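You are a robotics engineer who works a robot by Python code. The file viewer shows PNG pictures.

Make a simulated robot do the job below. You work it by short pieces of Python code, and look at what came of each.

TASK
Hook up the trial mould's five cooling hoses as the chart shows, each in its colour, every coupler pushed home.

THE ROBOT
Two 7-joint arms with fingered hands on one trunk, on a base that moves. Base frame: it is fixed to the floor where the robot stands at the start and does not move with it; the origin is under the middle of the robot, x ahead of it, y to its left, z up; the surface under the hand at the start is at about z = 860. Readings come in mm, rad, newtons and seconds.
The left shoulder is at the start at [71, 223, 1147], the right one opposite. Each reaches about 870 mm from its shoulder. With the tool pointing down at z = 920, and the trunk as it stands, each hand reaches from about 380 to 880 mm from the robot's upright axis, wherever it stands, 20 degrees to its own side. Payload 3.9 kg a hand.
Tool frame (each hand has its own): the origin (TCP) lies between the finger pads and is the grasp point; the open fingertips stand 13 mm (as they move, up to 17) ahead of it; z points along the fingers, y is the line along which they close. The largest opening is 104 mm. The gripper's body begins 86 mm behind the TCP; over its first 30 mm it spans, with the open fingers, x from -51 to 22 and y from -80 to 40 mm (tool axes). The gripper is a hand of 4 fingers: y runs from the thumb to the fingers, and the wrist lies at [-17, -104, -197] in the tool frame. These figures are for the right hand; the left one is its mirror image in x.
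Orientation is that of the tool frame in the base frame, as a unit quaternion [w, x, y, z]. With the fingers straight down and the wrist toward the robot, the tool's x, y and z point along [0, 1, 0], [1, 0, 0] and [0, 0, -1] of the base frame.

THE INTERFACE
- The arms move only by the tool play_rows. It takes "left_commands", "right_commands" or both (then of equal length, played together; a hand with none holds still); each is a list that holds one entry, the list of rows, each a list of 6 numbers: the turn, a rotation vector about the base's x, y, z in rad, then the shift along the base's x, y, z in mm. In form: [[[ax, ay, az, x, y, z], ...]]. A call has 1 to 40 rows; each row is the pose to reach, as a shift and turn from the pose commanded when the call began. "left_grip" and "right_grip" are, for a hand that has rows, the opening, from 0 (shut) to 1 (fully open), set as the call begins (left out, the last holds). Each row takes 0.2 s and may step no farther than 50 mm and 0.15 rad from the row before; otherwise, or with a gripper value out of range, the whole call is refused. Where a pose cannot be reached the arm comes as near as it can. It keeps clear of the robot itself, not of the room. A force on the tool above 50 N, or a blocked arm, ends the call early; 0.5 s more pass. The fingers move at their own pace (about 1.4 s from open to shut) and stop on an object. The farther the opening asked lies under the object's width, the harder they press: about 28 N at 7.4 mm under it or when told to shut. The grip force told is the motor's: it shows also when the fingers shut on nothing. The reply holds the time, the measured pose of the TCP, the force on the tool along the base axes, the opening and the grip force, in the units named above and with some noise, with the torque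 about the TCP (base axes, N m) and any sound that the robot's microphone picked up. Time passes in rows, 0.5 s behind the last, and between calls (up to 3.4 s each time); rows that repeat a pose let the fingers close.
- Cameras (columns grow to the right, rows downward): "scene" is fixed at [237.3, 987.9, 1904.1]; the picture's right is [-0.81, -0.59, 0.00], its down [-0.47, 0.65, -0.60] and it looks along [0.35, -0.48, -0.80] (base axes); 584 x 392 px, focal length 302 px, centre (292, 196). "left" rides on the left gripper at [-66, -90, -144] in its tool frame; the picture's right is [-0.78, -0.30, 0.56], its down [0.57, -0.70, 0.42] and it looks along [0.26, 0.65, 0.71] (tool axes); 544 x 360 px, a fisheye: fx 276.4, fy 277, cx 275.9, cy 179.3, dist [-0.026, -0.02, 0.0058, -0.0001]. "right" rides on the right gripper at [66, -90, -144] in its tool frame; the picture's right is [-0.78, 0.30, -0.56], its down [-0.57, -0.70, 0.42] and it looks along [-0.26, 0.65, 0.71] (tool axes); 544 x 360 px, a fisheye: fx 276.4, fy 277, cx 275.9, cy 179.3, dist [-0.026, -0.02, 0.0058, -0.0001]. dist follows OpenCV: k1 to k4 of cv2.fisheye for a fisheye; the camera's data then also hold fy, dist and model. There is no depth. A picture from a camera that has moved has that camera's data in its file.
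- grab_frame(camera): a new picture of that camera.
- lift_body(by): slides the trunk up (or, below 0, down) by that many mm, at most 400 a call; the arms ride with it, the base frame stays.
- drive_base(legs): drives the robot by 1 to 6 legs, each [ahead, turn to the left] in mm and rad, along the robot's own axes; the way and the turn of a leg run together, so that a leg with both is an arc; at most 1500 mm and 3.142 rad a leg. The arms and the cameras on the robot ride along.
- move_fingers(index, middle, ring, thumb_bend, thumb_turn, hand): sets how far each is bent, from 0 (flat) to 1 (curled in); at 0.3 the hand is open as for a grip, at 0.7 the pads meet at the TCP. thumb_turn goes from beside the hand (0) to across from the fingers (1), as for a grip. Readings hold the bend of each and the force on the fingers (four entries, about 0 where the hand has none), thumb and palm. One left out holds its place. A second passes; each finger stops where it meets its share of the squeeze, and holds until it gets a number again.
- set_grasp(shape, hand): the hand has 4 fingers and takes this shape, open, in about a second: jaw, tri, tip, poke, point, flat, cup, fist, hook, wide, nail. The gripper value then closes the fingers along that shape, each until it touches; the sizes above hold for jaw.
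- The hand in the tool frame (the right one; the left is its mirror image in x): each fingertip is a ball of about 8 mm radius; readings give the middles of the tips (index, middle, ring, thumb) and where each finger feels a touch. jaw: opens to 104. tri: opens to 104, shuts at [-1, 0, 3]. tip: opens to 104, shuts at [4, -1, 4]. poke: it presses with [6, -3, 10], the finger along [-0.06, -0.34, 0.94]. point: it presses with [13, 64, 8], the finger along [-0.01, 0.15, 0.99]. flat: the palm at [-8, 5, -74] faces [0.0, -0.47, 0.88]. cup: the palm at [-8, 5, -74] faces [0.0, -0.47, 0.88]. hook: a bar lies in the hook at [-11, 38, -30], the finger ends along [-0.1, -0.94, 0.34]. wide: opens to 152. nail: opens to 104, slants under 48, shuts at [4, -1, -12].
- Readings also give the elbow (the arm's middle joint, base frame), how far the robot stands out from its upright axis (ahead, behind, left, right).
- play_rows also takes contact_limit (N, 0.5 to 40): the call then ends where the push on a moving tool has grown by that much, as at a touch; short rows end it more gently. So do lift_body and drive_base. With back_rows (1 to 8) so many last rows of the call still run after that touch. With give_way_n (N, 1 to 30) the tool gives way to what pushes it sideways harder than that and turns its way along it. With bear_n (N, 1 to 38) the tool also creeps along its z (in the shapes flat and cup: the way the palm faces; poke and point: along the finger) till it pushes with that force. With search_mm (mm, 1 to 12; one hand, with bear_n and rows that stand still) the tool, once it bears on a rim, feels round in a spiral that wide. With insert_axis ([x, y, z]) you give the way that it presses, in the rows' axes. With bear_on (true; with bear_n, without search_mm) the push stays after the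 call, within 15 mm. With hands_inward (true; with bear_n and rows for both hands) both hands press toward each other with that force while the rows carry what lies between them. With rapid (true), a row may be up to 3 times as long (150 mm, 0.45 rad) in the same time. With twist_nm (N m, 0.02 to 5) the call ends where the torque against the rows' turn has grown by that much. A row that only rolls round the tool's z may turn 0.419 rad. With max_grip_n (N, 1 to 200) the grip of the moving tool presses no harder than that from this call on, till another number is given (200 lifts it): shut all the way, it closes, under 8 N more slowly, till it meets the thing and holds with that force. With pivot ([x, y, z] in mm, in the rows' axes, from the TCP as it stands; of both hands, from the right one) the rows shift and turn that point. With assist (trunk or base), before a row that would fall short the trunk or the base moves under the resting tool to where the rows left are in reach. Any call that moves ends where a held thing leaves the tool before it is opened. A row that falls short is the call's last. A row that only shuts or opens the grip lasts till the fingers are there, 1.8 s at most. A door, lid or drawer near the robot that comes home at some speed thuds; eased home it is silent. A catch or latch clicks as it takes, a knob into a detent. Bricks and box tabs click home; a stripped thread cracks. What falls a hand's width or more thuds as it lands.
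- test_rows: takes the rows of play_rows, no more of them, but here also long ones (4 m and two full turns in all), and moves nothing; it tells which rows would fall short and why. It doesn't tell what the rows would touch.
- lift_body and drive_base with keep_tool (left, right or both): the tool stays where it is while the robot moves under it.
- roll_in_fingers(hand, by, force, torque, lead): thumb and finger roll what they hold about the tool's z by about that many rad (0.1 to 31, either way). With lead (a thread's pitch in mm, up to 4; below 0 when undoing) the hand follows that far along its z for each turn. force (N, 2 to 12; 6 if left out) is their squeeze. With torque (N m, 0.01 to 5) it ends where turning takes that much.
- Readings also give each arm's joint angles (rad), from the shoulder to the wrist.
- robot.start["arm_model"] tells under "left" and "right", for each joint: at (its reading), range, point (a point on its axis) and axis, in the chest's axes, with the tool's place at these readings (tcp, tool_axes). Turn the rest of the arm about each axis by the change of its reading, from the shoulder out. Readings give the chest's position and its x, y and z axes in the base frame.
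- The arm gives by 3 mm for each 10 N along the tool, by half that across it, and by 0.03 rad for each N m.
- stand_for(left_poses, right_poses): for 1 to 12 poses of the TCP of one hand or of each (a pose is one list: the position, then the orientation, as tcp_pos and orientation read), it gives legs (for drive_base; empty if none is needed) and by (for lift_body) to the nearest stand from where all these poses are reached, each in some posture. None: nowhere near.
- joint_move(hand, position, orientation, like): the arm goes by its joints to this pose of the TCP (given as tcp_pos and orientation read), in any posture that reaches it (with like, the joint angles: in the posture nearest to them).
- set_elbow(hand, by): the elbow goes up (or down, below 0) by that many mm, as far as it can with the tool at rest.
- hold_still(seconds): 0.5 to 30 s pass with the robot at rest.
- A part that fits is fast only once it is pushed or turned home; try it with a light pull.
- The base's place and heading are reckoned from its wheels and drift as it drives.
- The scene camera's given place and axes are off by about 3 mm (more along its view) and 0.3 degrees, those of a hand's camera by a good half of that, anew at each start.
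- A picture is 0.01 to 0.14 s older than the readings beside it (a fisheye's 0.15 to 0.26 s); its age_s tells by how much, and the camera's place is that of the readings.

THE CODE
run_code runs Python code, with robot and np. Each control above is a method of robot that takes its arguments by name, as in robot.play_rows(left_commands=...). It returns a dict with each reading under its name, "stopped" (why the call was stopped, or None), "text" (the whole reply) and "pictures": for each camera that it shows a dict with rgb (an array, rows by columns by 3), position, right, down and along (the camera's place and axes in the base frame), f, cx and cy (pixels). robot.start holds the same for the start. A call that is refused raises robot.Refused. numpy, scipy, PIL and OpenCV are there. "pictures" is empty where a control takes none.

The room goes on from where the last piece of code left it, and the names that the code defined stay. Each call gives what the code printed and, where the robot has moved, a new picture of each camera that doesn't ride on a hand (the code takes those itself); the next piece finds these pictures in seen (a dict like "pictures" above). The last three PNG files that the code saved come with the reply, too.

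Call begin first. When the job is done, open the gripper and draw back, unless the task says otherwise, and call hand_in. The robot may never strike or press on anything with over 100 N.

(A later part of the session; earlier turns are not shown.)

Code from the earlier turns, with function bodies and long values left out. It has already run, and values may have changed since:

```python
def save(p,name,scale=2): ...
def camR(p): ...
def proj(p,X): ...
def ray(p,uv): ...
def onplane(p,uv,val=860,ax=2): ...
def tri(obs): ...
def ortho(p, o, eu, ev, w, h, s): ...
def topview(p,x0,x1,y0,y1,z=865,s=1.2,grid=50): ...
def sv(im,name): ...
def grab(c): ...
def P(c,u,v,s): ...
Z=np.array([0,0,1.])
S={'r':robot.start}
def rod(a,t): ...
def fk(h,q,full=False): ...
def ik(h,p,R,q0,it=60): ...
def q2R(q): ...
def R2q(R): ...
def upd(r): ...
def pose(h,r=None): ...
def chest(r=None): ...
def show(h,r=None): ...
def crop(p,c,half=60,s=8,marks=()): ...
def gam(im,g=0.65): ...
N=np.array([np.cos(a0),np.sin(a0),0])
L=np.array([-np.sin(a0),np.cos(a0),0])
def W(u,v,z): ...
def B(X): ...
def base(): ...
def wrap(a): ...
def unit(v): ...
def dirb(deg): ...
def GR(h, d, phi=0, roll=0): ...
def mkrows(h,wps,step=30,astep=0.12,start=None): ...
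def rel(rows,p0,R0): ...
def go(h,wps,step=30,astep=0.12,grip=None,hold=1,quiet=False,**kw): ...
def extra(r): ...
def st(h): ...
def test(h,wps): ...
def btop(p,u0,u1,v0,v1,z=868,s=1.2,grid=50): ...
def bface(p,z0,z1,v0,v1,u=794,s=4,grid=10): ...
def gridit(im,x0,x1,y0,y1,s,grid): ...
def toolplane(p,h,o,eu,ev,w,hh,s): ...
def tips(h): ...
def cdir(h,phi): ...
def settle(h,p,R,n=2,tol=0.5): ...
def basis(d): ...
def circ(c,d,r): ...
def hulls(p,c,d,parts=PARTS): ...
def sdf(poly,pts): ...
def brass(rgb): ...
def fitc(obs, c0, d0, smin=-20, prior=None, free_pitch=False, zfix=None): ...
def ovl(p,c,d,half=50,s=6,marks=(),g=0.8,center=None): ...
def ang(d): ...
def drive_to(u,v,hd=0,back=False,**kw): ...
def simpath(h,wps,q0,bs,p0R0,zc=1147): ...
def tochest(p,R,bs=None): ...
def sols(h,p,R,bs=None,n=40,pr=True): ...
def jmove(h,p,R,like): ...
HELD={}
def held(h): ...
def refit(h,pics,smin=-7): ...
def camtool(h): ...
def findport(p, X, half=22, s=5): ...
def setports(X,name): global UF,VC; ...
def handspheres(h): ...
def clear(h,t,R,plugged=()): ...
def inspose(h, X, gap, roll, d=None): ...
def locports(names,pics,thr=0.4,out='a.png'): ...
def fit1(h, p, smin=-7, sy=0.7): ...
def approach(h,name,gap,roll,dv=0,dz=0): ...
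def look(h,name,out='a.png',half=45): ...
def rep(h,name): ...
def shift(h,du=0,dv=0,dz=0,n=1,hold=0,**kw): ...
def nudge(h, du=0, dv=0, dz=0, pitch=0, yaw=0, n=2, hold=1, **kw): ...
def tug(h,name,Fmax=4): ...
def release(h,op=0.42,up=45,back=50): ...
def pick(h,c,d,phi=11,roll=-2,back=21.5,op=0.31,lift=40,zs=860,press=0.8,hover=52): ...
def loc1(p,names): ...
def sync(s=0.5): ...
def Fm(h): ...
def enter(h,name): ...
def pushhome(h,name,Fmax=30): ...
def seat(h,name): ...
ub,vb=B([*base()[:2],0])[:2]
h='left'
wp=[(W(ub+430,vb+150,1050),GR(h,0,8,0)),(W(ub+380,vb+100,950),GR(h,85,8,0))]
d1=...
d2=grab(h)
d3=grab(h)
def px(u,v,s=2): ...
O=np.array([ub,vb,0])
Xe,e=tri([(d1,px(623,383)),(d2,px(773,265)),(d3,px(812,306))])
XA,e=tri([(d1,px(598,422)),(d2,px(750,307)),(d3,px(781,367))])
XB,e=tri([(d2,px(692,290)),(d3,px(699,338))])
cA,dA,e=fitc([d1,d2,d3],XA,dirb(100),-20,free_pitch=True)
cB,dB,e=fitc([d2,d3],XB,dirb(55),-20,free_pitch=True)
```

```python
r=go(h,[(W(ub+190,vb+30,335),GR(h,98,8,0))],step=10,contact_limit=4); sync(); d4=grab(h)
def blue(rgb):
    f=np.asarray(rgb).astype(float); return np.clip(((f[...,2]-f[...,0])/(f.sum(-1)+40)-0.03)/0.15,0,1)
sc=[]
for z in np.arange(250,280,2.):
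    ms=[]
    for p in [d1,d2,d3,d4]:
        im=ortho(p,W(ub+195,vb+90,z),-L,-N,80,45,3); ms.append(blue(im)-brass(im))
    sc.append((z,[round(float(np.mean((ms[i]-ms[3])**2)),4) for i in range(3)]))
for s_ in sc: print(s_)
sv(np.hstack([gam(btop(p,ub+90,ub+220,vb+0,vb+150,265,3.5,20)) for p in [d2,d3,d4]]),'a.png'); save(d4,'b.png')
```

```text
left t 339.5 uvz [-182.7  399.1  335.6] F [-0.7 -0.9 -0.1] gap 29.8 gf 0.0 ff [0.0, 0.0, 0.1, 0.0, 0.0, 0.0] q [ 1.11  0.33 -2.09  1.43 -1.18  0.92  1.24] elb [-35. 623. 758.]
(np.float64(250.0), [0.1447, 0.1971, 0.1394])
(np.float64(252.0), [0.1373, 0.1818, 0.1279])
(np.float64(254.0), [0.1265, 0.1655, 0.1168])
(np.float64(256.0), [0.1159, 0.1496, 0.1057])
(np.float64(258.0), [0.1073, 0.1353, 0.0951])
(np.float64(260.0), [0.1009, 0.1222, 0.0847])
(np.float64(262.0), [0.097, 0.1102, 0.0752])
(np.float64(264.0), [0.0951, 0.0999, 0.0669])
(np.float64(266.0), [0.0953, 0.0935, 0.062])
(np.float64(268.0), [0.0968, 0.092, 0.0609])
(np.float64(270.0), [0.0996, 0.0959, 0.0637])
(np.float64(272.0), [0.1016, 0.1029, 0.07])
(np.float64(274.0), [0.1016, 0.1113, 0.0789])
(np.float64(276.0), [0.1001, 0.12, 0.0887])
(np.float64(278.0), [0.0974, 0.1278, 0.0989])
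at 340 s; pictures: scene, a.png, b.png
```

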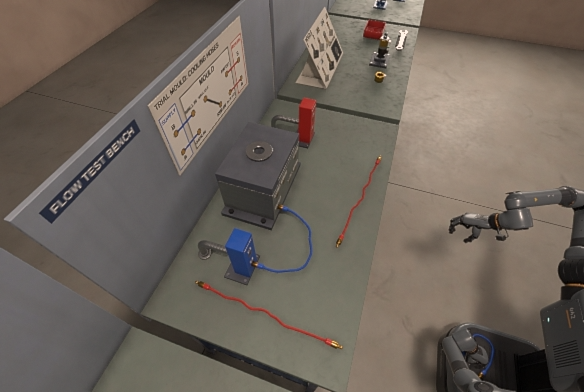

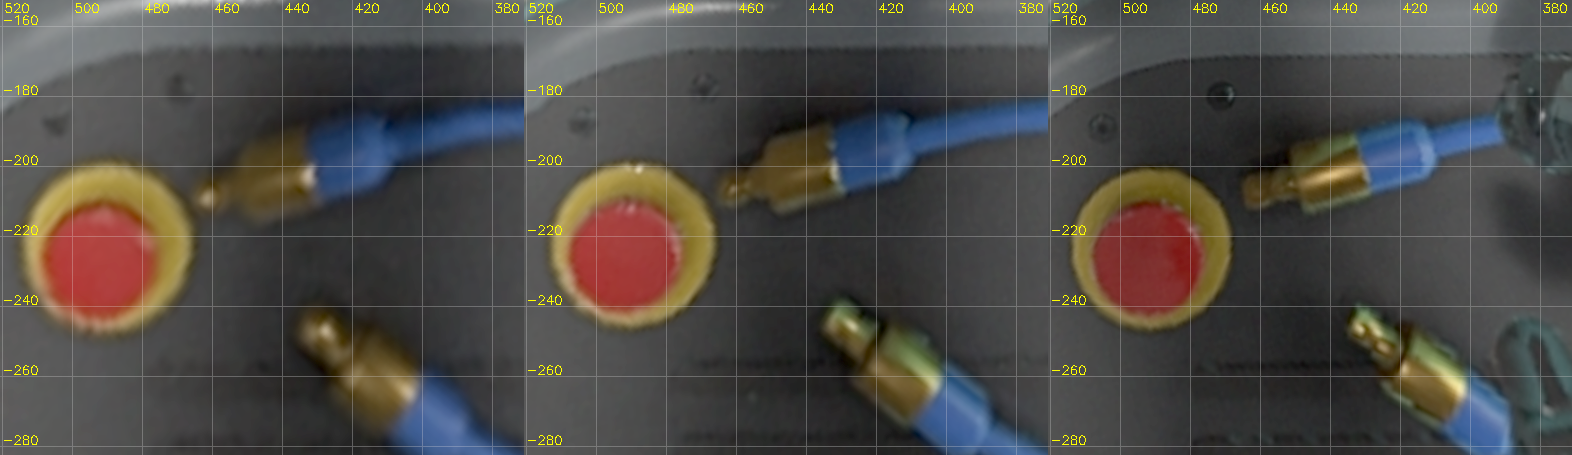

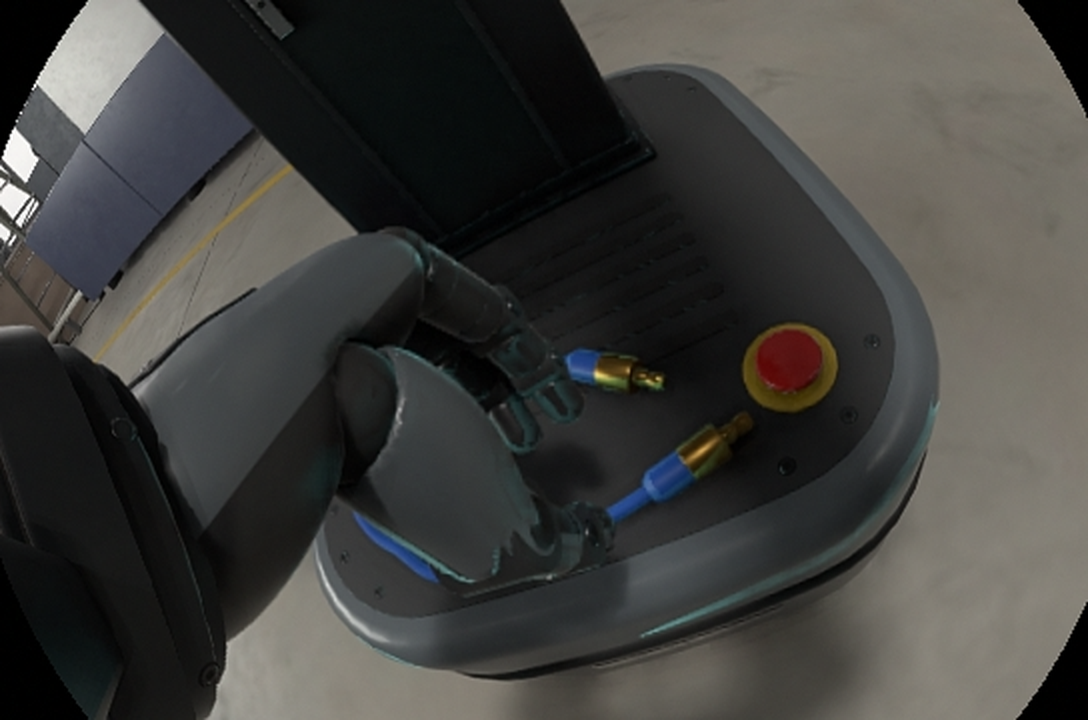

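```python
cA=W(-204,449.5,267); dA=dirb(101)
t=cA-21*dA
for zz in [271,269,267,265]:
    t[2]=zz; print(zz); test(h,[(t+40*Z,GR(h,dA,8,-1)),(t,None)])
t=cA-27*dA; t[2]=305
r=go(h,(t,GR(h,dA,8,-1)),step=6,contact_limit=3,grip=0.3); sync()
_br=brass
def brass(rgb):
    f=np.asarray(rgb).astype(float); R_,G_,B_=f[...,0],f[...,1],f[...,2]
    b=(np.maximum(R_,0.9*G_)-B_)/(R_+G_+B_+40); red=(R_-G_)/(R_+G_+20)
    return np.clip((b-0.04)/0.17,0,1)*np.clip((0.36-red)/0.1,0,1)
p=grab(h); sv(np.hstack([ovl(p,cA,dA,50,6),gam(btop(p,-250,-150,390,490,267,6,10))]),'a.png')
brass=_br
```

```text
271
every row is in reach
left fingertips at the last pose, as now bent (base frame): [[-343.0, 348.0, 268.0], [-334.0, 331.0, 265.0], [-294.0, 322.0, 319.0], [-298.0, 362.0, 267.0]]
269
every row is in reach
left fingertips at the last pose, as now bent (base frame): [[-343.0, 348.0, 266.0], [-334.0, 331.0, 263.0], [-294.0, 322.0, 317.0], [-298.0, 362.0, 265.0]]
267
every row is in reach
left fingertips at the last pose, as now bent (base frame): [[-343.0, 348.0, 264.0], [-334.0, 331.0, 261.0], [-294.0, 322.0, 315.0], [-298.0, 362.0, 263.0]]
265
left hand would fall short: row 2 (row 2: the arm would meet the robot's body; short by 4.0 mm and 0.0 rad; no clear posture reaches the last pose from here; it does with the base -100.0 mm ahead and 0.0 to the left; with assist the robot looks for a place from which the rows are in reach)
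left fingertips at the last pose, as now bent (base frame): [[-343.0, 348.0, 262.0], [-334.0, 331.0, 259.0], [-294.0, 322.0, 313.0], [-298.0, 362.0, 261.0]]
left t 342.3 uvz [-198.1  424.2  303.8] F [-0.2 -0.2  0. ] gap 29.8 gf 0.2 ff [0.1, 0.0, 0.0, 0.0, 0.0, 0.0] q [ 1.03  0.37 -2.12  1.4  -1.19  0.86  1.19] elb [-47. 636. 738.]
at 343 s; pictures: scene, a.png
```

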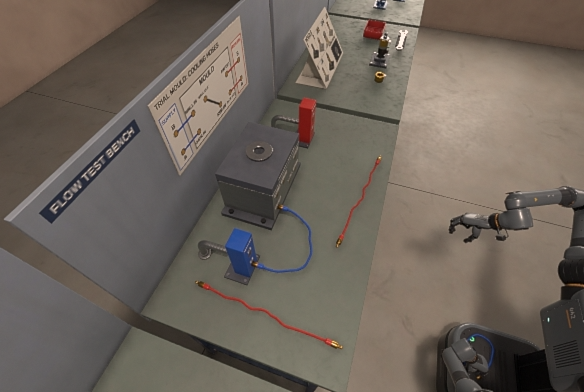

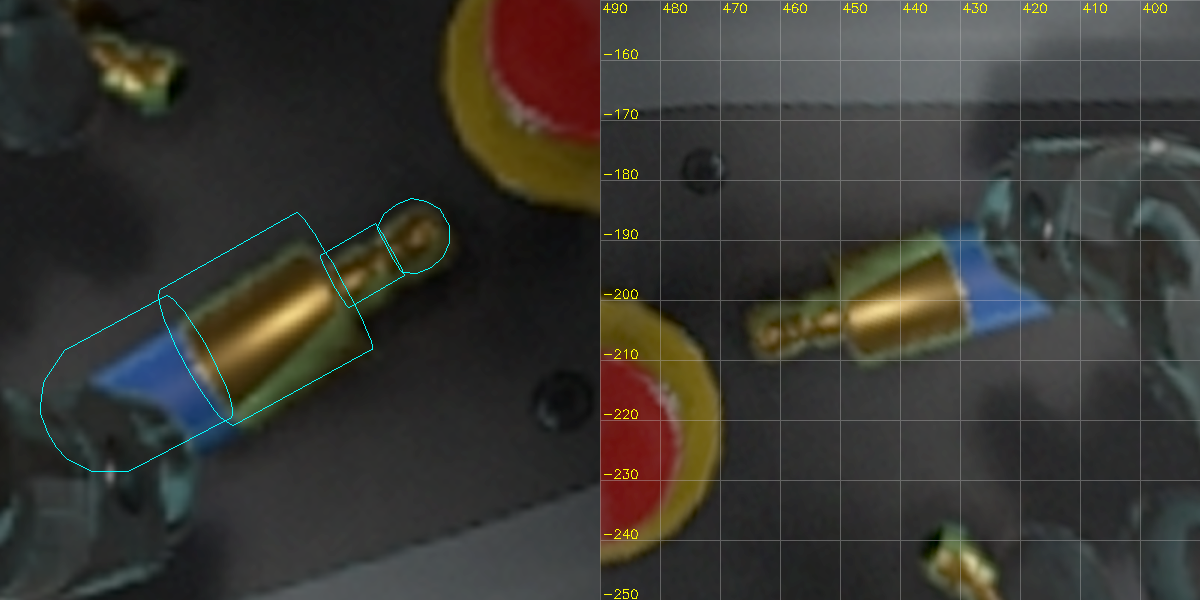

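```python
cA=W(-201.8,450,267); dA=dirb(102); R=GR(h,dA,8,-1)
t=cA-21*dA; t[2]=284
r=go(h,(t,R),step=4,contact_limit=2.5); sync(); settle(h,t,R,1,0.8)
t2=t.copy(); t2[2]=266.5
r=go(h,(t2,R),step=2,contact_limit=1.5,hold=0); sync(); st(h); print(tips(h).round(1),S['r'].get('left_touch'))
p=grab(h); sv(ovl(p,cA,dA,50,6),'a.png')
```

```text
left t 344.5 uvz [-198.9  429.1  285.1] F [-0.1 -0.5 -0.7] gap 29.8 gf 0.1 ff [0.0, 0.1, 0.1, 0.0, 0.1, 0.0] q [ 0.98  0.36 -2.12  1.33 -1.18  0.85  1.15] elb [-58. 641. 724.]
left t 347.7 uvz [-197.6  431.1  267.9] F [-0.2 -0.   0.4] gap 29.8 gf 0.1 ff [0.1, 0.0, 0.0, 0.0, 0.0, 0.0] q [ 0.94  0.33 -2.13  1.26 -1.18  0.85  1.12] elb [-68. 638. 718.]
left t 348.2 uvz [-197.6  431.   268.1] F [ 0.1  0.3 -0.2] gap 29.8 gf 0.0 ff [0.1, 0.0, 0.0, 0.0, 0.0, 0.1] q [ 0.94  0.33 -2.13  1.26 -1.18  0.85  1.12] elb [-68. 638. 718.]
[[-222.1  435.8  265.6]
 [-217.5  416.4  263.3]
 [-183.4  395.5  316.9]
 [-174.6  436.4  264.5]] None
at 348 s; pictures: scene, a.png
```

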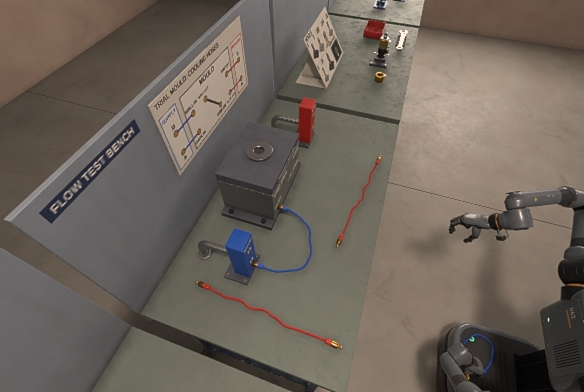

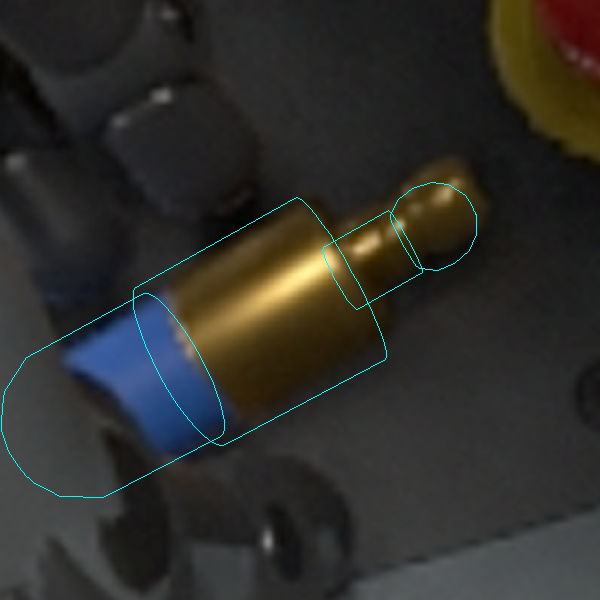

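```python
d6=p
for zz in [258,261,264,267]:
    c,d,e=fitc([d6],cA,dA,-17,zfix=zz); print(zz,B(c).round(1),ang(d),round(e,4))
# brass/blue boundary and ball, by hand-checked top views
sv(np.hstack([gam(btop(q,-230,-175,410,475,263,7,10)) for q in [d3,d4,d6]]),'a.png')
t2=pose(h)[0].copy(); 
for zz in [266,265,264,263]:
    t2[2]=zz; test(h,(t2,None))
```

```text
258 [-208.7  449.8  258. ] (104.8, 0.0) 0.1068
261 [-206.9  450.4  261. ] (104.8, 0.0) 0.114
264 [-205.2  451.   264. ] (104.5, 0.0) 0.124
267 [-203.5  451.5  267. ] (104.4, 0.0) 0.1349
every row is in reach
left fingertips at the last pose, as now bent (base frame): [[-341.0, 349.0, 263.0], [-331.0, 332.0, 260.0], [-292.0, 324.0, 315.0], [-296.0, 365.0, 262.0]]
left hand would fall short: row 1 (row 1: the arm would meet the robot's body; short by 3.0 mm and 0.0 rad; no clear posture reaches the last pose from here; it does with the base -100.0 mm ahead and 0.0 to the left; with assist the robot looks for a place from which the rows are in reach)
left fingertips at the last pose, as now bent (base frame): [[-341.0, 349.0, 262.0], [-331.0, 332.0, 259.0], [-292.0, 324.0, 314.0], [-296.0, 365.0, 261.0]]
left hand would fall short: row 1 (row 1: the arm would meet the robot's body; short by 4.0 mm and 0.0 rad; no clear posture reaches the last pose from here; it does with the base -100.0 mm ahead and 0.0 to the left; with assist the robot looks for a place from which the rows are in reach)
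left fingertips at the last pose, as now bent (base frame): [[-341.0, 349.0, 261.0], [-331.0, 332.0, 258.0], [-292.0, 324.0, 313.0], [-296.0, 365.0, 260.0]]
left hand would fall short: row 1 (row 1: the arm would meet the robot's body; short by 5.0 mm and 0.0 rad; no clear posture reaches the last pose from here; it does with the base -100.0 mm ahead and 0.0 to the left; with assist the robot looks for a place from which the rows are in reach)
left fingertips at the last pose, as now bent (base frame): [[-341.0, 349.0, 260.0], [-331.0, 332.0, 257.0], [-292.0, 324.0, 312.0], [-296.0, 365.0, 259.0]]
at 348 s; pictures: scene, a.png
```

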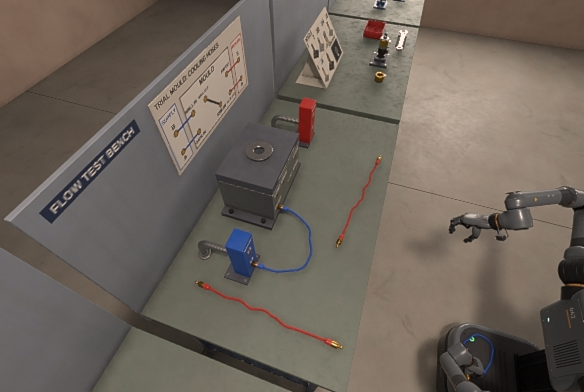

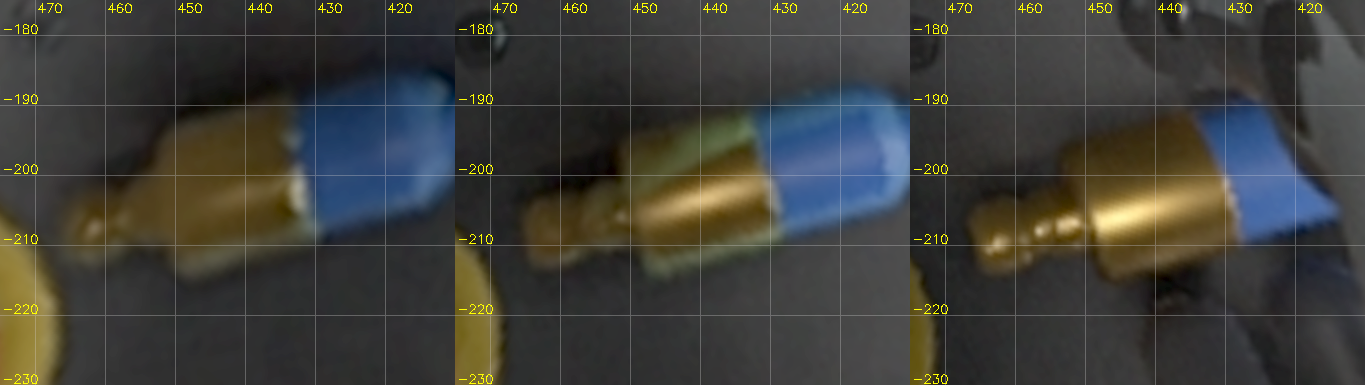

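```python
cA=W(-205,450.5,263); dA=dirb(103.5); R=GR(h,dA,8,-1); t=cA-20.5*dA; t[2]=266.2
r=go(h,(t,R),step=1.5,contact_limit=2,hold=1); sync(); st(h); print(tips(h).round(1))
r=upd(robot.play_rows(left_commands=[[[0]*6]*6],left_grip=0)); st(h); print(r.get('left_touch'))
p=grab(h); c,d,e=fitc([p],cA,dA,-7,zfix=263); t,R=pose(h); HELD[h]=(R.T@(c-t),R.T@d); print(HELD[h],e); i1=ovl(p,c,d,45,6)
r=go(h,(t+30*Z,None),step=6,hold=2); sync(2); st(h); print(S['r'].get('left_touch'))
p=grab(h); new,c,d=fit1(h,p); sv(np.hstack([i1,ovl(p,c,d,45,6)]),'a.png')
```

```text
left t 349.0 uvz [-197.5  431.   268.1] F [ 0.1 -0.9  0. ] gap 29.8 gf 0.1 ff [0.1, 0.0, 0.1, 0.0, 0.1, 0.0] q [ 0.94  0.33 -2.13  1.26 -1.18  0.85  1.12] elb [-67. 637. 715.]
  >> left hand out of reach, approached as far as the arm can: row 3 (row 3: the arm would meet the robot's body; short by 3.0 mm and 0.017 rad)
left t 349.5 uvz [-197.5  431.   268.1] F [ 0.3 -0.2 -0.3] gap 29.8 gf 0.1 ff [0.1, 0.1, 0.0, 0.0, 0.0, 0.0] q [ 0.94  0.33 -2.13  1.26 -1.18  0.85  1.12] elb [-67. 637. 715.]
[[-222.   435.9  265.6]
 [-217.4  416.5  263.3]
 [-183.3  395.6  316.9]
 [-174.5  436.4  264.5]]
left t 351.8 uvz [-197.5  428.7  271.4] F [-0.  -0.4  5.3] gap 11.0 gf 4.5 ff [2.7, 2.3, 0.0, 0.1, 6.2, 0.1] q [ 0.95  0.34 -2.12  1.27 -1.18  0.85  1.13] elb [-64. 635. 716.]
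[[-7.0, 5.0, 7.0], [10.5, 5.8, 8.4], None, [-0.4, -5.9, 5.8]]
(array([-21.978,  -2.684,  11.531]), array([-0.99 ,  0.03 ,  0.139])) 0.1180027318999737
!! stopped in row 4 (left hand): the held thing left the tool; the commanded pose is now the measured one err 21.3 0.1 left rows 0
left t 353.0 uvz [-197.8  432.   280.3] F [ 0.2 -0.3  0.4] gap 0.1 gf 0.0 ff [0.1, 0.0, 0.0, 0.0, 0.0, 0.0] q [ 0.97  0.36 -2.13  1.32 -1.19  0.85  1.15] elb [-55. 639. 725.]
  >> stopped in row 4 (left hand): the held thing left the tool; the commanded pose is now the measured one
left t 355.0 uvz [-197.6  432.   280.3] F [-0.1 -0.2 -0.1] gap 0.1 gf 28.4 ff [0.1, 0.0, 0.1, 0.0, 0.1, 0.0] q [ 0.97  0.36 -2.13  1.32 -1.19  0.85  1.15] elb [-59. 641. 724.]
None
held (array([-20.119,  -1.774,  10.643]), array([-0.991,  0.064,  0.115])) 0.154 world [-200.422  453.283  272.557] (105.8, 1.4)
at 355 s; pictures: scene, a.png
```

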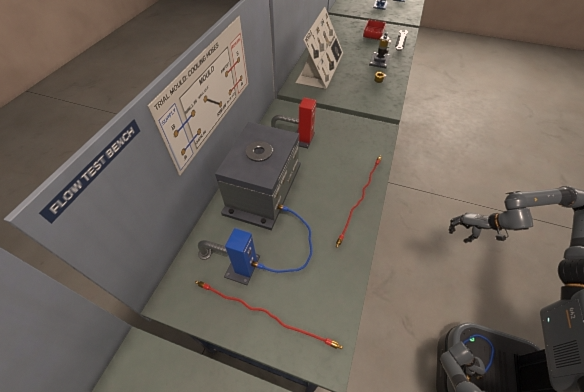

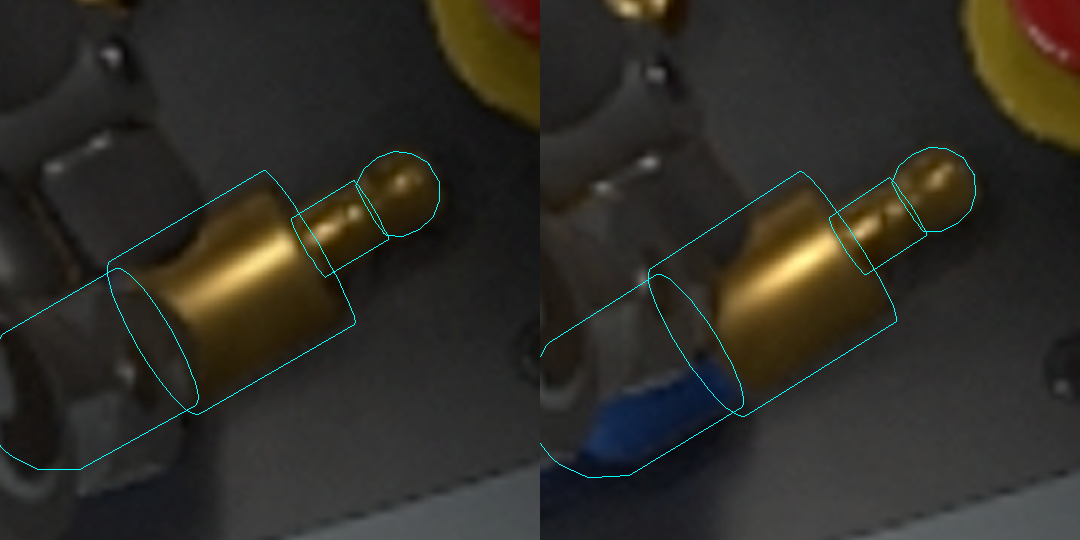

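```python
r=go(h,(W(-198,424,295),GR(h,104,3,0)),step=6,grip=0.3,hold=4); sync()
p=grab(h)
for zz in [251,254,257,260,263]:
    c,d,e=fitc([p],W(-207,450,257),dirb(104),-14,zfix=zz); print(zz,B(c).round(1),ang(d),round(e,4))
c,d,e=fitc([p],W(-207,450,257),dirb(104),-14,zfix=257); sv(ovl(p,c,d,50,6),'a.png')
for ph,ro in [(0,0),(0,-2),(3,0),(-3,0)]:
    for zz in [266,265,264,263,262,261,260]:
        t=c-21*d; t[2]=zz; p0,R0=pose(h)
        x=robot.test_rows(left_commands=[rel([(t,GR(h,d,ph,ro))],p0,R0)])
        if 'every row' not in x['text']: break
    print(ph,ro,zz,x['text'][:120])
```

```text
left t 356.5 uvz [-198.5  421.8  295.2] F [-0.1 -0.  -0.4] gap 31.4 gf 0.0 ff [0.1, 0.0, 0.1, 0.1, 0.0, 0.0] q [ 0.99  0.43 -2.1   1.43 -1.22  0.76  1.15] elb [-60. 658. 733.]
251 [-210.   449.8  251. ] (106.6, 0.0) 0.1104
254 [-208.7  450.5  254. ] (106.7, 0.0) 0.1114
257 [-207.3  451.1  257. ] (106.7, 0.0) 0.1205
260 [-205.9  451.7  260. ] (106.6, 0.0) 0.1255
263 [-204.5  452.4  263. ] (106.6, 0.0) 0.1323
0 0 262 left hand would fall short: row 1 (row 1: the arm would meet the robot's body; short by 4.0 mm and 0.017 rad; no clear p
0 -2 263 left hand would fall short: row 1 (row 1: the arm would meet the robot's body; short by 4.0 mm and 0.017 rad; no clear p
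3 0 263 left hand would fall short: row 1 (row 1: the arm would meet the robot's body; short by 4.0 mm and 0.0 rad; no clear pos
-3 0 263 left hand would fall short: row 1 (row 1: the arm would meet the robot's body; short by 4.0 mm and 0.017 rad; no clear p
at 357 s; pictures: scene, a.png
```

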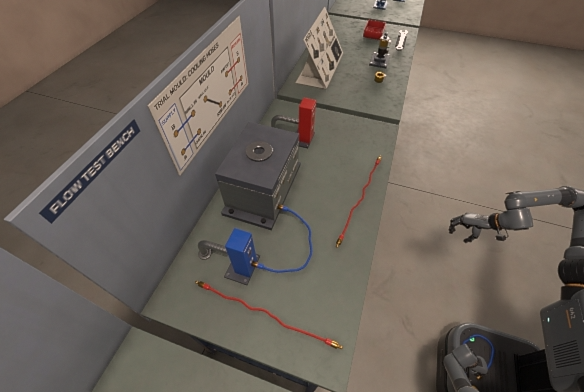

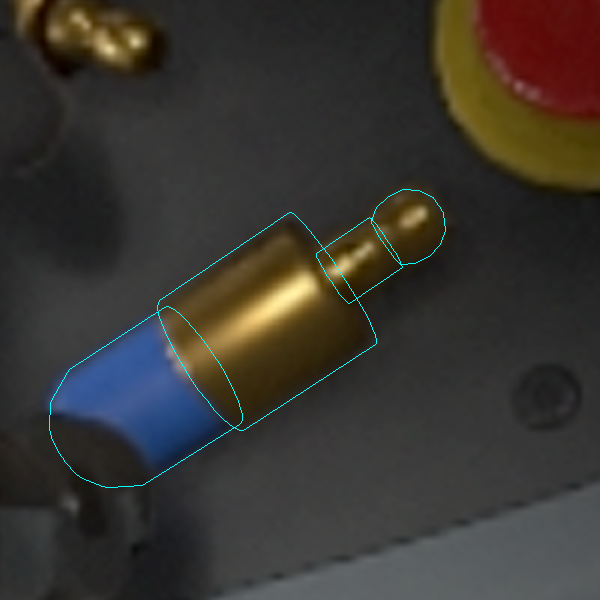

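```python
cA=W(-207.6,450.9,256); dA=dirb(106); R=GR(h,dA,2,0); t=cA-20.5*dA; t[2]=280
r=go(h,(t,R),step=4,contact_limit=2.5); sync(); settle(h,t,R,1,0.8)
t[2]=267; r=go(h,(t,R),step=2,contact_limit=1.5,hold=1); sync(); st(h); print(B(pose(h)[0]-t))
r=upd(robot.lift_body(by=-5.5,contact_limit=1.5)); extra(r); print(r['stopped']); sync(); st(h); print(tips(h).round(1),S['r'].get('left_touch'))
p=grab(h); c,d,e=fitc([p],cA,dA,-12,zfix=256); print(B(c),ang(d),e); sv(ovl(p,c,d,50,6),'a.png')
```

```text
left t 358.6 uvz [-202.1  430.7  279.7] F [-0.6  0.7 -0.2] gap 31.4 gf 0.1 ff [0.1, 0.0, 0.1, 0.1, 0.1, 0.0] q [ 0.94  0.46 -2.1   1.41 -1.22  0.72  1.11] elb [-63. 671. 725.]
left t 360.9 uvz [-200.5  432.9  266.9] F [ 0.1  0.2 -0.1] gap 31.4 gf 0.0 ff [0.0, 0.0, 0.0, 0.0, 0.0, 0.0] q [ 0.91  0.44 -2.1   1.35 -1.21  0.73  1.09] elb [-70. 667. 718.]
left t 361.4 uvz [-200.5  432.8  267. ] F [-0.1  0.2 -0.2] gap 31.4 gf 0.1 ff [0.0, 0.0, 0.1, 0.0, 0.0, 0.1] q [ 0.91  0.44 -2.1   1.35 -1.21  0.73  1.09] elb [-70. 667. 718.]
[1.482 1.599 0.   ]
  >> left hand out of reach, approached as far as the arm can: row 1 (row 1: the arm would meet the robot's body; short by 3.0 mm and 0.0 rad)
None
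left t 362.6 uvz [-199.7  432.6  265.2] F [ 0.5  0.1 -0.2] gap 31.4 gf 0.1 ff [0.0, 0.0, 0.0, 0.1, 0.0, 0.0] q [ 0.91  0.44 -2.1   1.34 -1.21  0.73  1.08] elb [-71. 667. 715.]
[[-224.3  435.3  261.4]
 [-218.4  415.5  260.9]
 [-184.   403.6  318.1]
 [-175.6  439.3  262.8]] None
[-207.32   450.465  256.   ] (107.8, 0.0) 0.18525239291036347
at 363 s; pictures: scene, a.png
```

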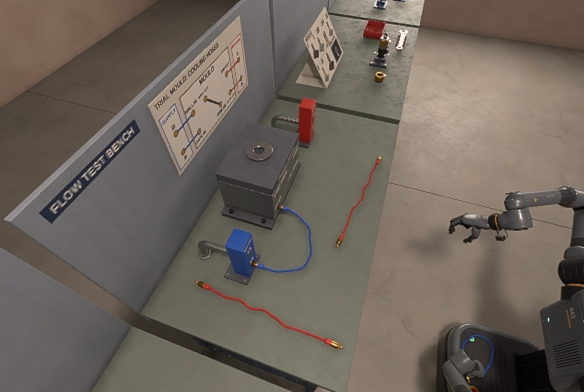

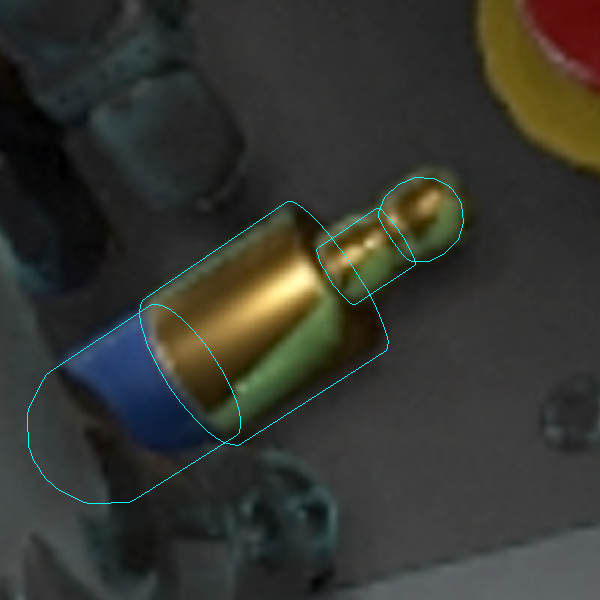

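```python
r=upd(robot.play_rows(left_commands=[[[0]*6]*7],left_grip=0)); st(h); print(r.get('left_touch')); extra(r)
p=grab(h); c,d,e=fitc([p],c,d,-7,zfix=256); t,R=pose(h); HELD[h]=(R.T@(c-t),R.T@d); print(HELD[h],e); i1=ovl(p,c,d,45,6)
if r['left_grip_force']>12:
    r=go(h,(t+15*Z,None),step=4,hold=2); sync(2); st(h); print(S['r'].get('left_touch'))
p=grab(h); sv(np.hstack([i1,ovl(p,*held(h),45,6)]),'a.png')
```

```text
left t 364.9 uvz [-199.3  432.8  265.7] F [0.3 0.  0.9] gap 10.8 gf 28.1 ff [10.3, 12.0, 0.0, 0.0, 24.3, 0.0] q [ 0.91  0.44 -2.1   1.35 -1.21  0.73  1.08] elb [-71. 667. 715.]
[[-8.1, 8.8, 4.8], [10.6, 7.0, 4.9], None, [-1.0, -8.5, 4.1]]
(array([-18.415,   3.625,  10.367]), array([-0.996,  0.078,  0.036])) 0.168148399743432
left t 366.1 uvz [-200.5  430.9  278.9] F [ 0.4 -0.3 -0.7] gap 10.7 gf 28.0 ff [10.5, 12.0, 0.0, 0.0, 23.4, 0.0] q [ 0.94  0.46 -2.11  1.4  -1.22  0.72  1.12] elb [-65. 672. 724.]
left t 368.1 uvz [-200.5  431.   278.8] F [ 0.1 -0.  -0.4] gap 10.7 gf 27.8 ff [10.5, 11.9, 0.1, 0.0, 23.4, 0.0] q [ 0.94  0.46 -2.11  1.4  -1.22  0.72  1.12] elb [-65. 672. 724.]
[[-8.3, 8.6, 4.7], [11.0, 7.0, 4.6], None, [-0.4, -9.4, 4.0]]
at 368 s; pictures: scene, a.png
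```

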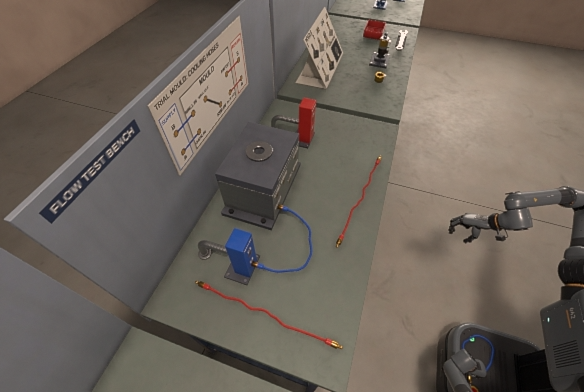

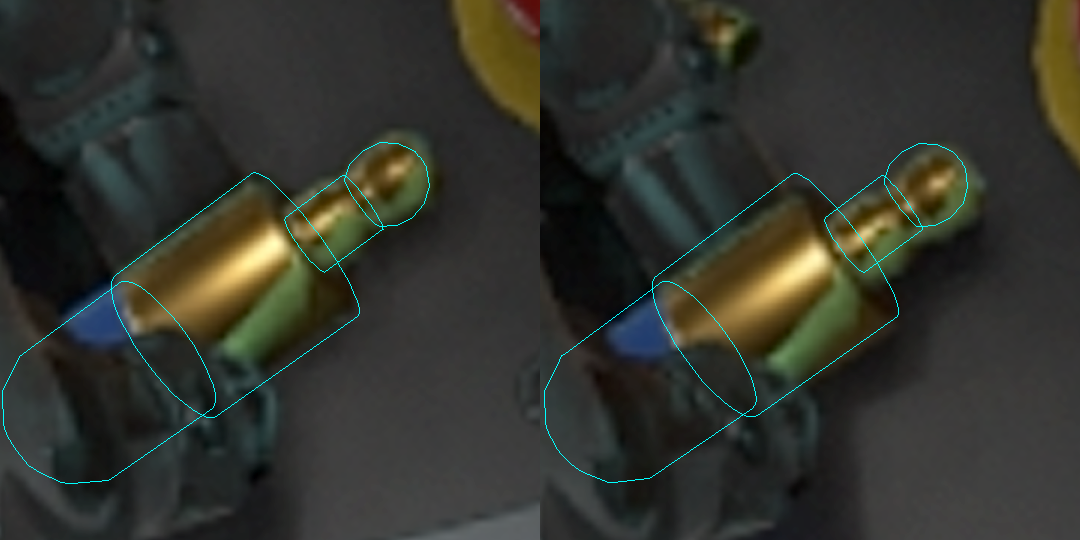

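```python
def chk(h):
    r=S['r']; print('   touch',r.get(h+'_touch')); p=grab(h); return ovl(p,*held(h),45,5)
ims=[]
wp=[(W(ub+200,vb+45,350),GR(h,100,10,0)),(W(ub+280,vb+50,450),GR(h,75,35,0)),(W(ub+300,vb+60,520),GR(h,65,45,0))]
simpath(h,wp,S['r']['left_joint angles'],(ub,vb,0),pose(h),S['r']['chest position'][2])
if 'every row' in test(h,wp)['text']:
    for w in wp:
        r=go(h,w,step=10,astep=0.06,hold=2); ims.append(chk(h))
        if r['stopped']: break
    sv(np.hstack(ims),'a.png')
```

```text
[-173.  416.  350.] err 0.0 margin 0.66 [ 0.9   0.49 -1.79  1.5  -1.48  1.16  1.33]
[-93. 421. 450.] err 0.0 margin 0.36 [ 1.3   0.17 -1.93  1.3  -1.3   1.65  1.32]
[-73. 431. 520.] err 0.0 margin 0.29 [ 1.58  0.09 -2.05  1.41 -1.15  1.71  1.32]
every row is in reach
left fingertips at the last pose, as now bent (base frame): [[-210.0, 401.0, 524.0], [-210.0, 388.0, 511.0], [-201.0, 325.0, 545.0], [-183.0, 391.0, 520.0]]
left t 370.3 uvz [-172.1  416.   351. ] F [ 0.1 -0.2 -0.4] gap 10.7 gf 27.8 ff [10.5, 11.9, 0.0, 0.0, 23.1, 0.0] q [ 1.14  0.39 -2.08  1.49 -1.18  0.94  1.26] elb [-29. 637. 770.]
   touch [[-8.1, 8.9, 5.1], [10.6, 6.9, 4.9], None, [-0.2, -9.0, 3.6]]
left t 373.6 uvz [-92.  421.8 451.7] F [ 0.3  0.  -0.2] gap 10.8 gf 27.8 ff [10.7, 11.7, 0.0, 0.0, 23.5, 0.0] q [ 1.44  0.09 -2.09  1.3  -1.1   1.52  1.27] elb [-13. 527. 832.]
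   touch [[-7.9, 9.0, 5.3], [11.0, 7.0, 5.5], None, [0.0, -8.5, 4.1]]
left t 375.7 uvz [-71.8 433.2 519.2] F [ 0.2 -0.4 -0.1] gap 10.8 gf 27.5 ff [10.8, 11.6, 0.0, 0.0, 23.6, 0.1] q [ 1.6   0.05 -2.08  1.38 -1.11  1.7   1.29] elb [ -9. 502. 871.]
   touch [[-7.3, 8.6, 5.2], [10.8, 6.6, 5.0], None, [-0.8, -8.3, 4.6]]
at 376 s; pictures: scene, a.png
```

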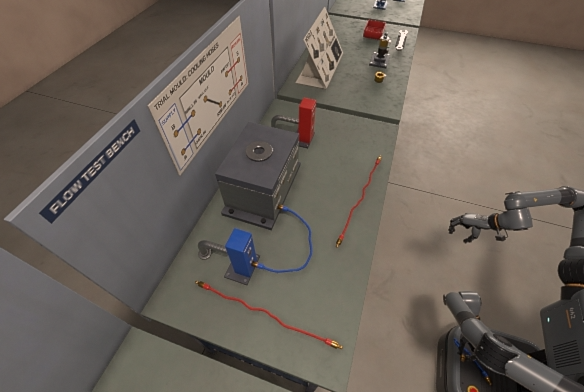

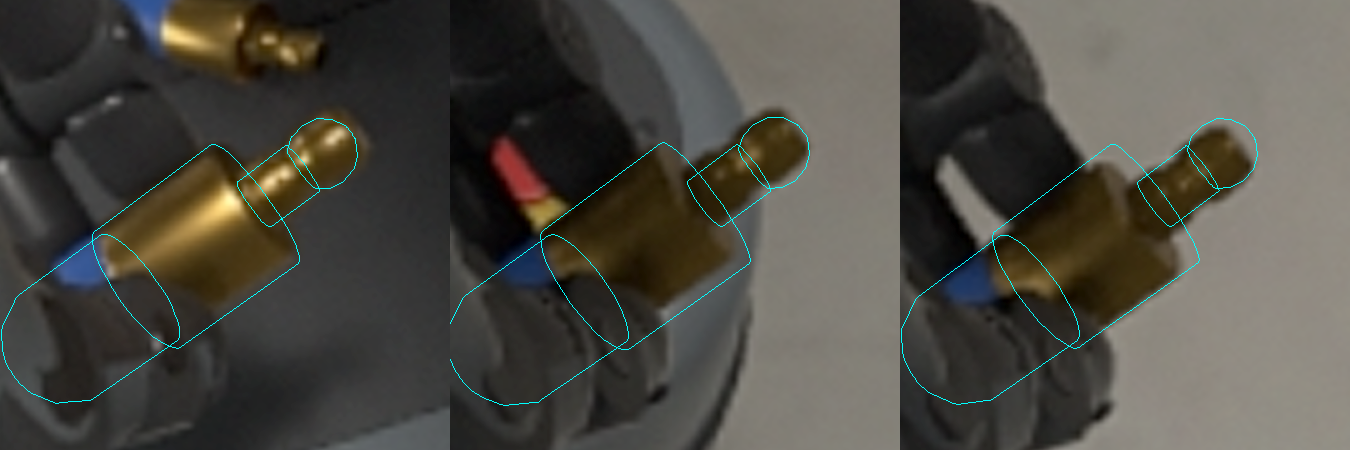

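```python
ims=[]
r=upd(robot.lift_body(by=250,contact_limit=6)); extra(r); st(h); ims.append(chk(h))
if not r['stopped']:
    r=upd(robot.lift_body(by=250,contact_limit=6)); extra(r); st(h); ims.append(chk(h))
sync(2); sv(np.hstack(ims),'a.png'); save(grab('right'),'b.png'); print(S['r']['chest position'])
```

```text
left t 392.1 uvz [-72.6 430.9 766.5] F [-0.1 -0.4 -0.8] gap 11.6 gf 27.6 ff [11.8, 11.1, 0.1, 0.0, 24.6, 0.0] q [ 1.62  0.05 -2.09  1.39 -1.1   1.7   1.29] elb [  -9.  501. 1126.]
   touch [[-8.4, 8.2, 4.0], [10.1, 6.1, 5.3], None, [0.9, -9.1, 4.0]]
left t 408.4 uvz [ -72.9  431.5 1018.9] F [-0.1 -0.5 -2. ] gap 10.7 gf 28.3 ff [11.7, 11.6, 0.0, 0.0, 24.0, 0.0] q [ 1.62  0.05 -2.08  1.39 -1.1   1.7   1.3 ] elb [  -9.  501. 1374.]
   touch [[-8.2, 8.7, 5.5], [11.1, 6.7, 5.1], None, [0.1, -9.4, 3.3]]
[-466.9, 244.8, 1382.3]
at 410 s; pictures: scene, a.png, b.png
```

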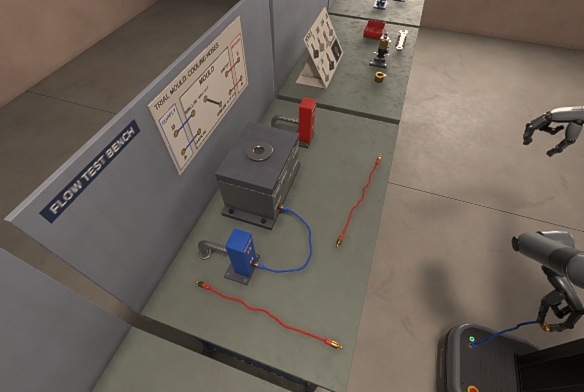

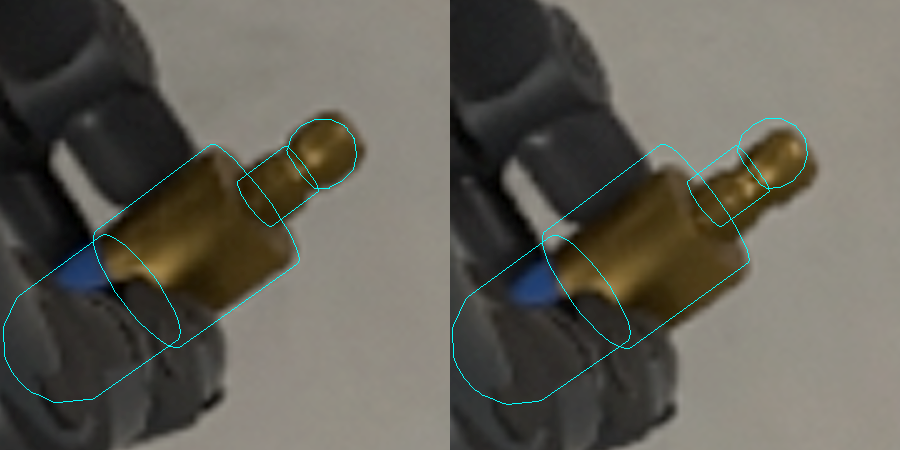

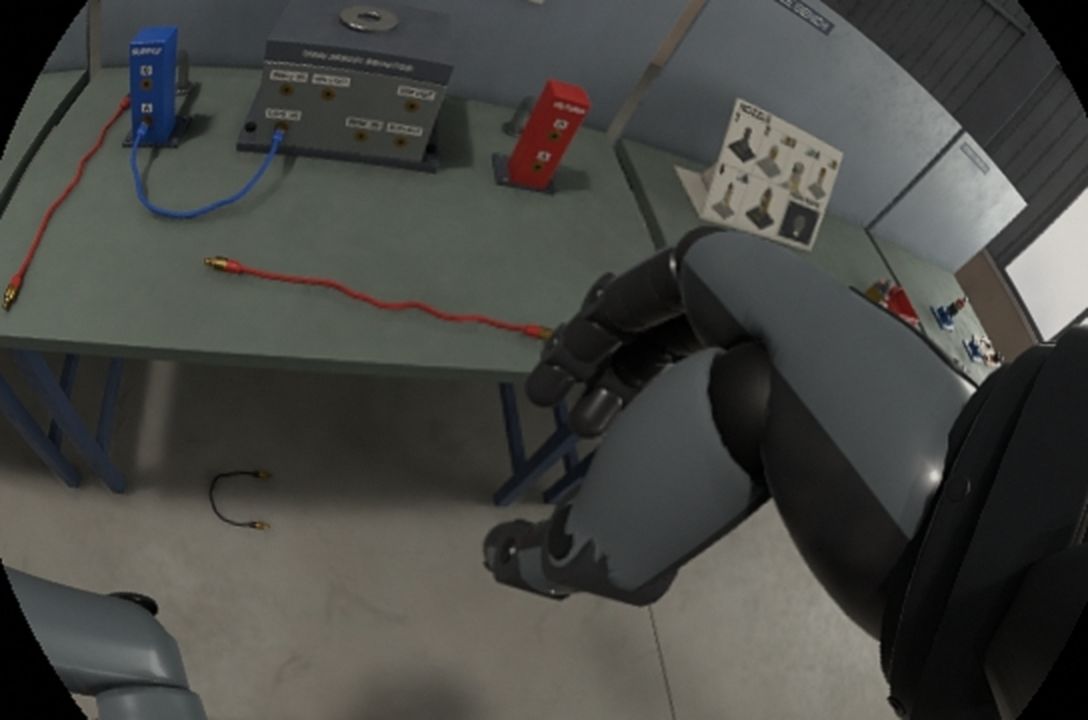

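```python
r=go('right',[(W(ub+420,vb-380,1350),GR('right',50,11,0))])
wp=[(W(ub+420,vb+20,1200),GR(h,30,50,0)),(W(ub+520,vb-20,1460),GR(h,0,55,0))]
simpath(h,wp,S['r']['left_joint angles'],(ub,vb,0),pose(h),S['r']['chest position'][2])
if 'every row' in test(h,wp)['text']:
    r=go(h,wp,step=10,astep=0.05,hold=2); sync(3); sv(chk(h),'a.png')
Ps=grab('scene'); sv(gam(crop(Ps,W(ub+500,vb,1200),100,4)),'b.png')
```

```text
right t 411.8 uvz [  45.5  -10.  1349. ] F [-0.   0.5 -0.6] gap 44.1 gf 0.0 ff [0.0, 0.1, 0.0, 0.0, 0.0, 0.1] q [ 1.92  2.33 -1.54  2.22 -1.63  1.36 -2.09] elb [-375. -111. 1456.]
[  47.  391. 1200.] err 0.0 margin 0.26 [ 2.27  0.13 -2.06  1.59 -1.15  1.74  0.74]
[ 147.  351. 1460.] err 0.0 margin 0.22 [ 2.57  0.56 -1.85  1.57 -1.53  1.78 -0.03]
every row is in reach
left fingertips at the last pose, as now bent (base frame): [[40.0, 393.0, 1464.0], [30.0, 388.0, 1449.0], [-28.0, 354.0, 1472.0], [43.0, 366.0, 1458.0]]
left t 423.2 uvz [ 147.   348.5 1457.8] F [-0.1 -0.1 -0.7] gap 10.6 gf 28.2 ff [11.1, 11.3, 0.0, 0.1, 22.5, 0.0] q [ 2.64  0.51 -1.93  1.55 -1.45  1.7  -0.03] elb [-145.  544. 1668.]
   touch [[-7.2, 7.5, 5.2], [10.3, 6.9, 4.6], None, [0.0, -8.8, 3.9]]
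at 426 s; pictures: scene, a.png, b.png
```

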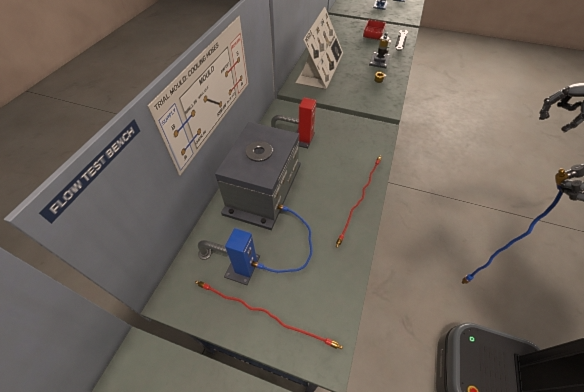

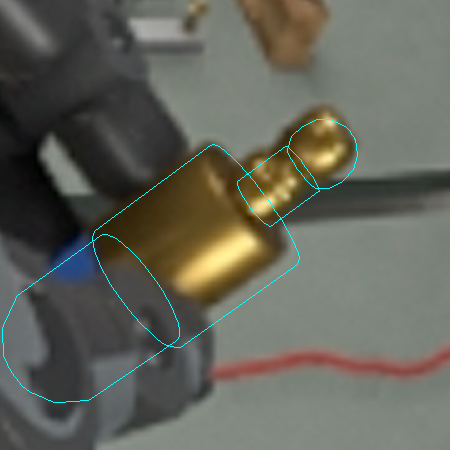

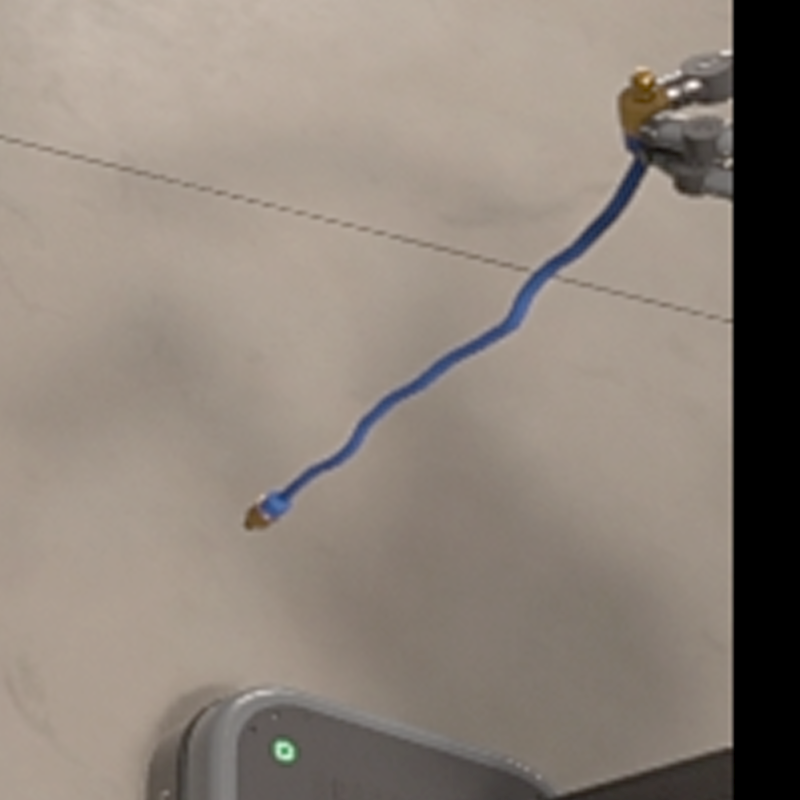

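```python
r=drive_to(100,250,0,contact_limit=10); sync(3); st('left'); st('right'); sv(chk(h),'a.png')
save(grab('right'),'b.png')
```

```text
base [ 99.8 252.9   0. ] -11.0 stopped in leg 3: the held thing left the tool; the commanded pose is now the measured one
  >> heard: thud, thud
  >> stopped in leg 3: the held thing left the tool; the commanded pose is now the measured one
left t 444.1 uvz [ 607.   121.7 1458.7] F [-0.1  0.1 -0. ] gap 0.0 gf 27.8 ff [0.0, 0.0, 0.0, 0.1, 0.1, 0.1] q [ 2.64  0.51 -1.93  1.55 -1.45  1.7  -0.03] elb [ 357.  373. 1664.]
right t 444.1 uvz [ 437.6 -208.7 1349.3] F [-0.1  0.   0. ] gap 44.1 gf 0.2 ff [0.1, 0.0, 0.1, 0.0, 0.0, 0.1] q [ 1.94  2.33 -1.57  2.22 -1.64  1.37 -2.09] elb [   2. -225. 1456.]
   touch None
at 444 s; pictures: scene, a.png, b.png
```

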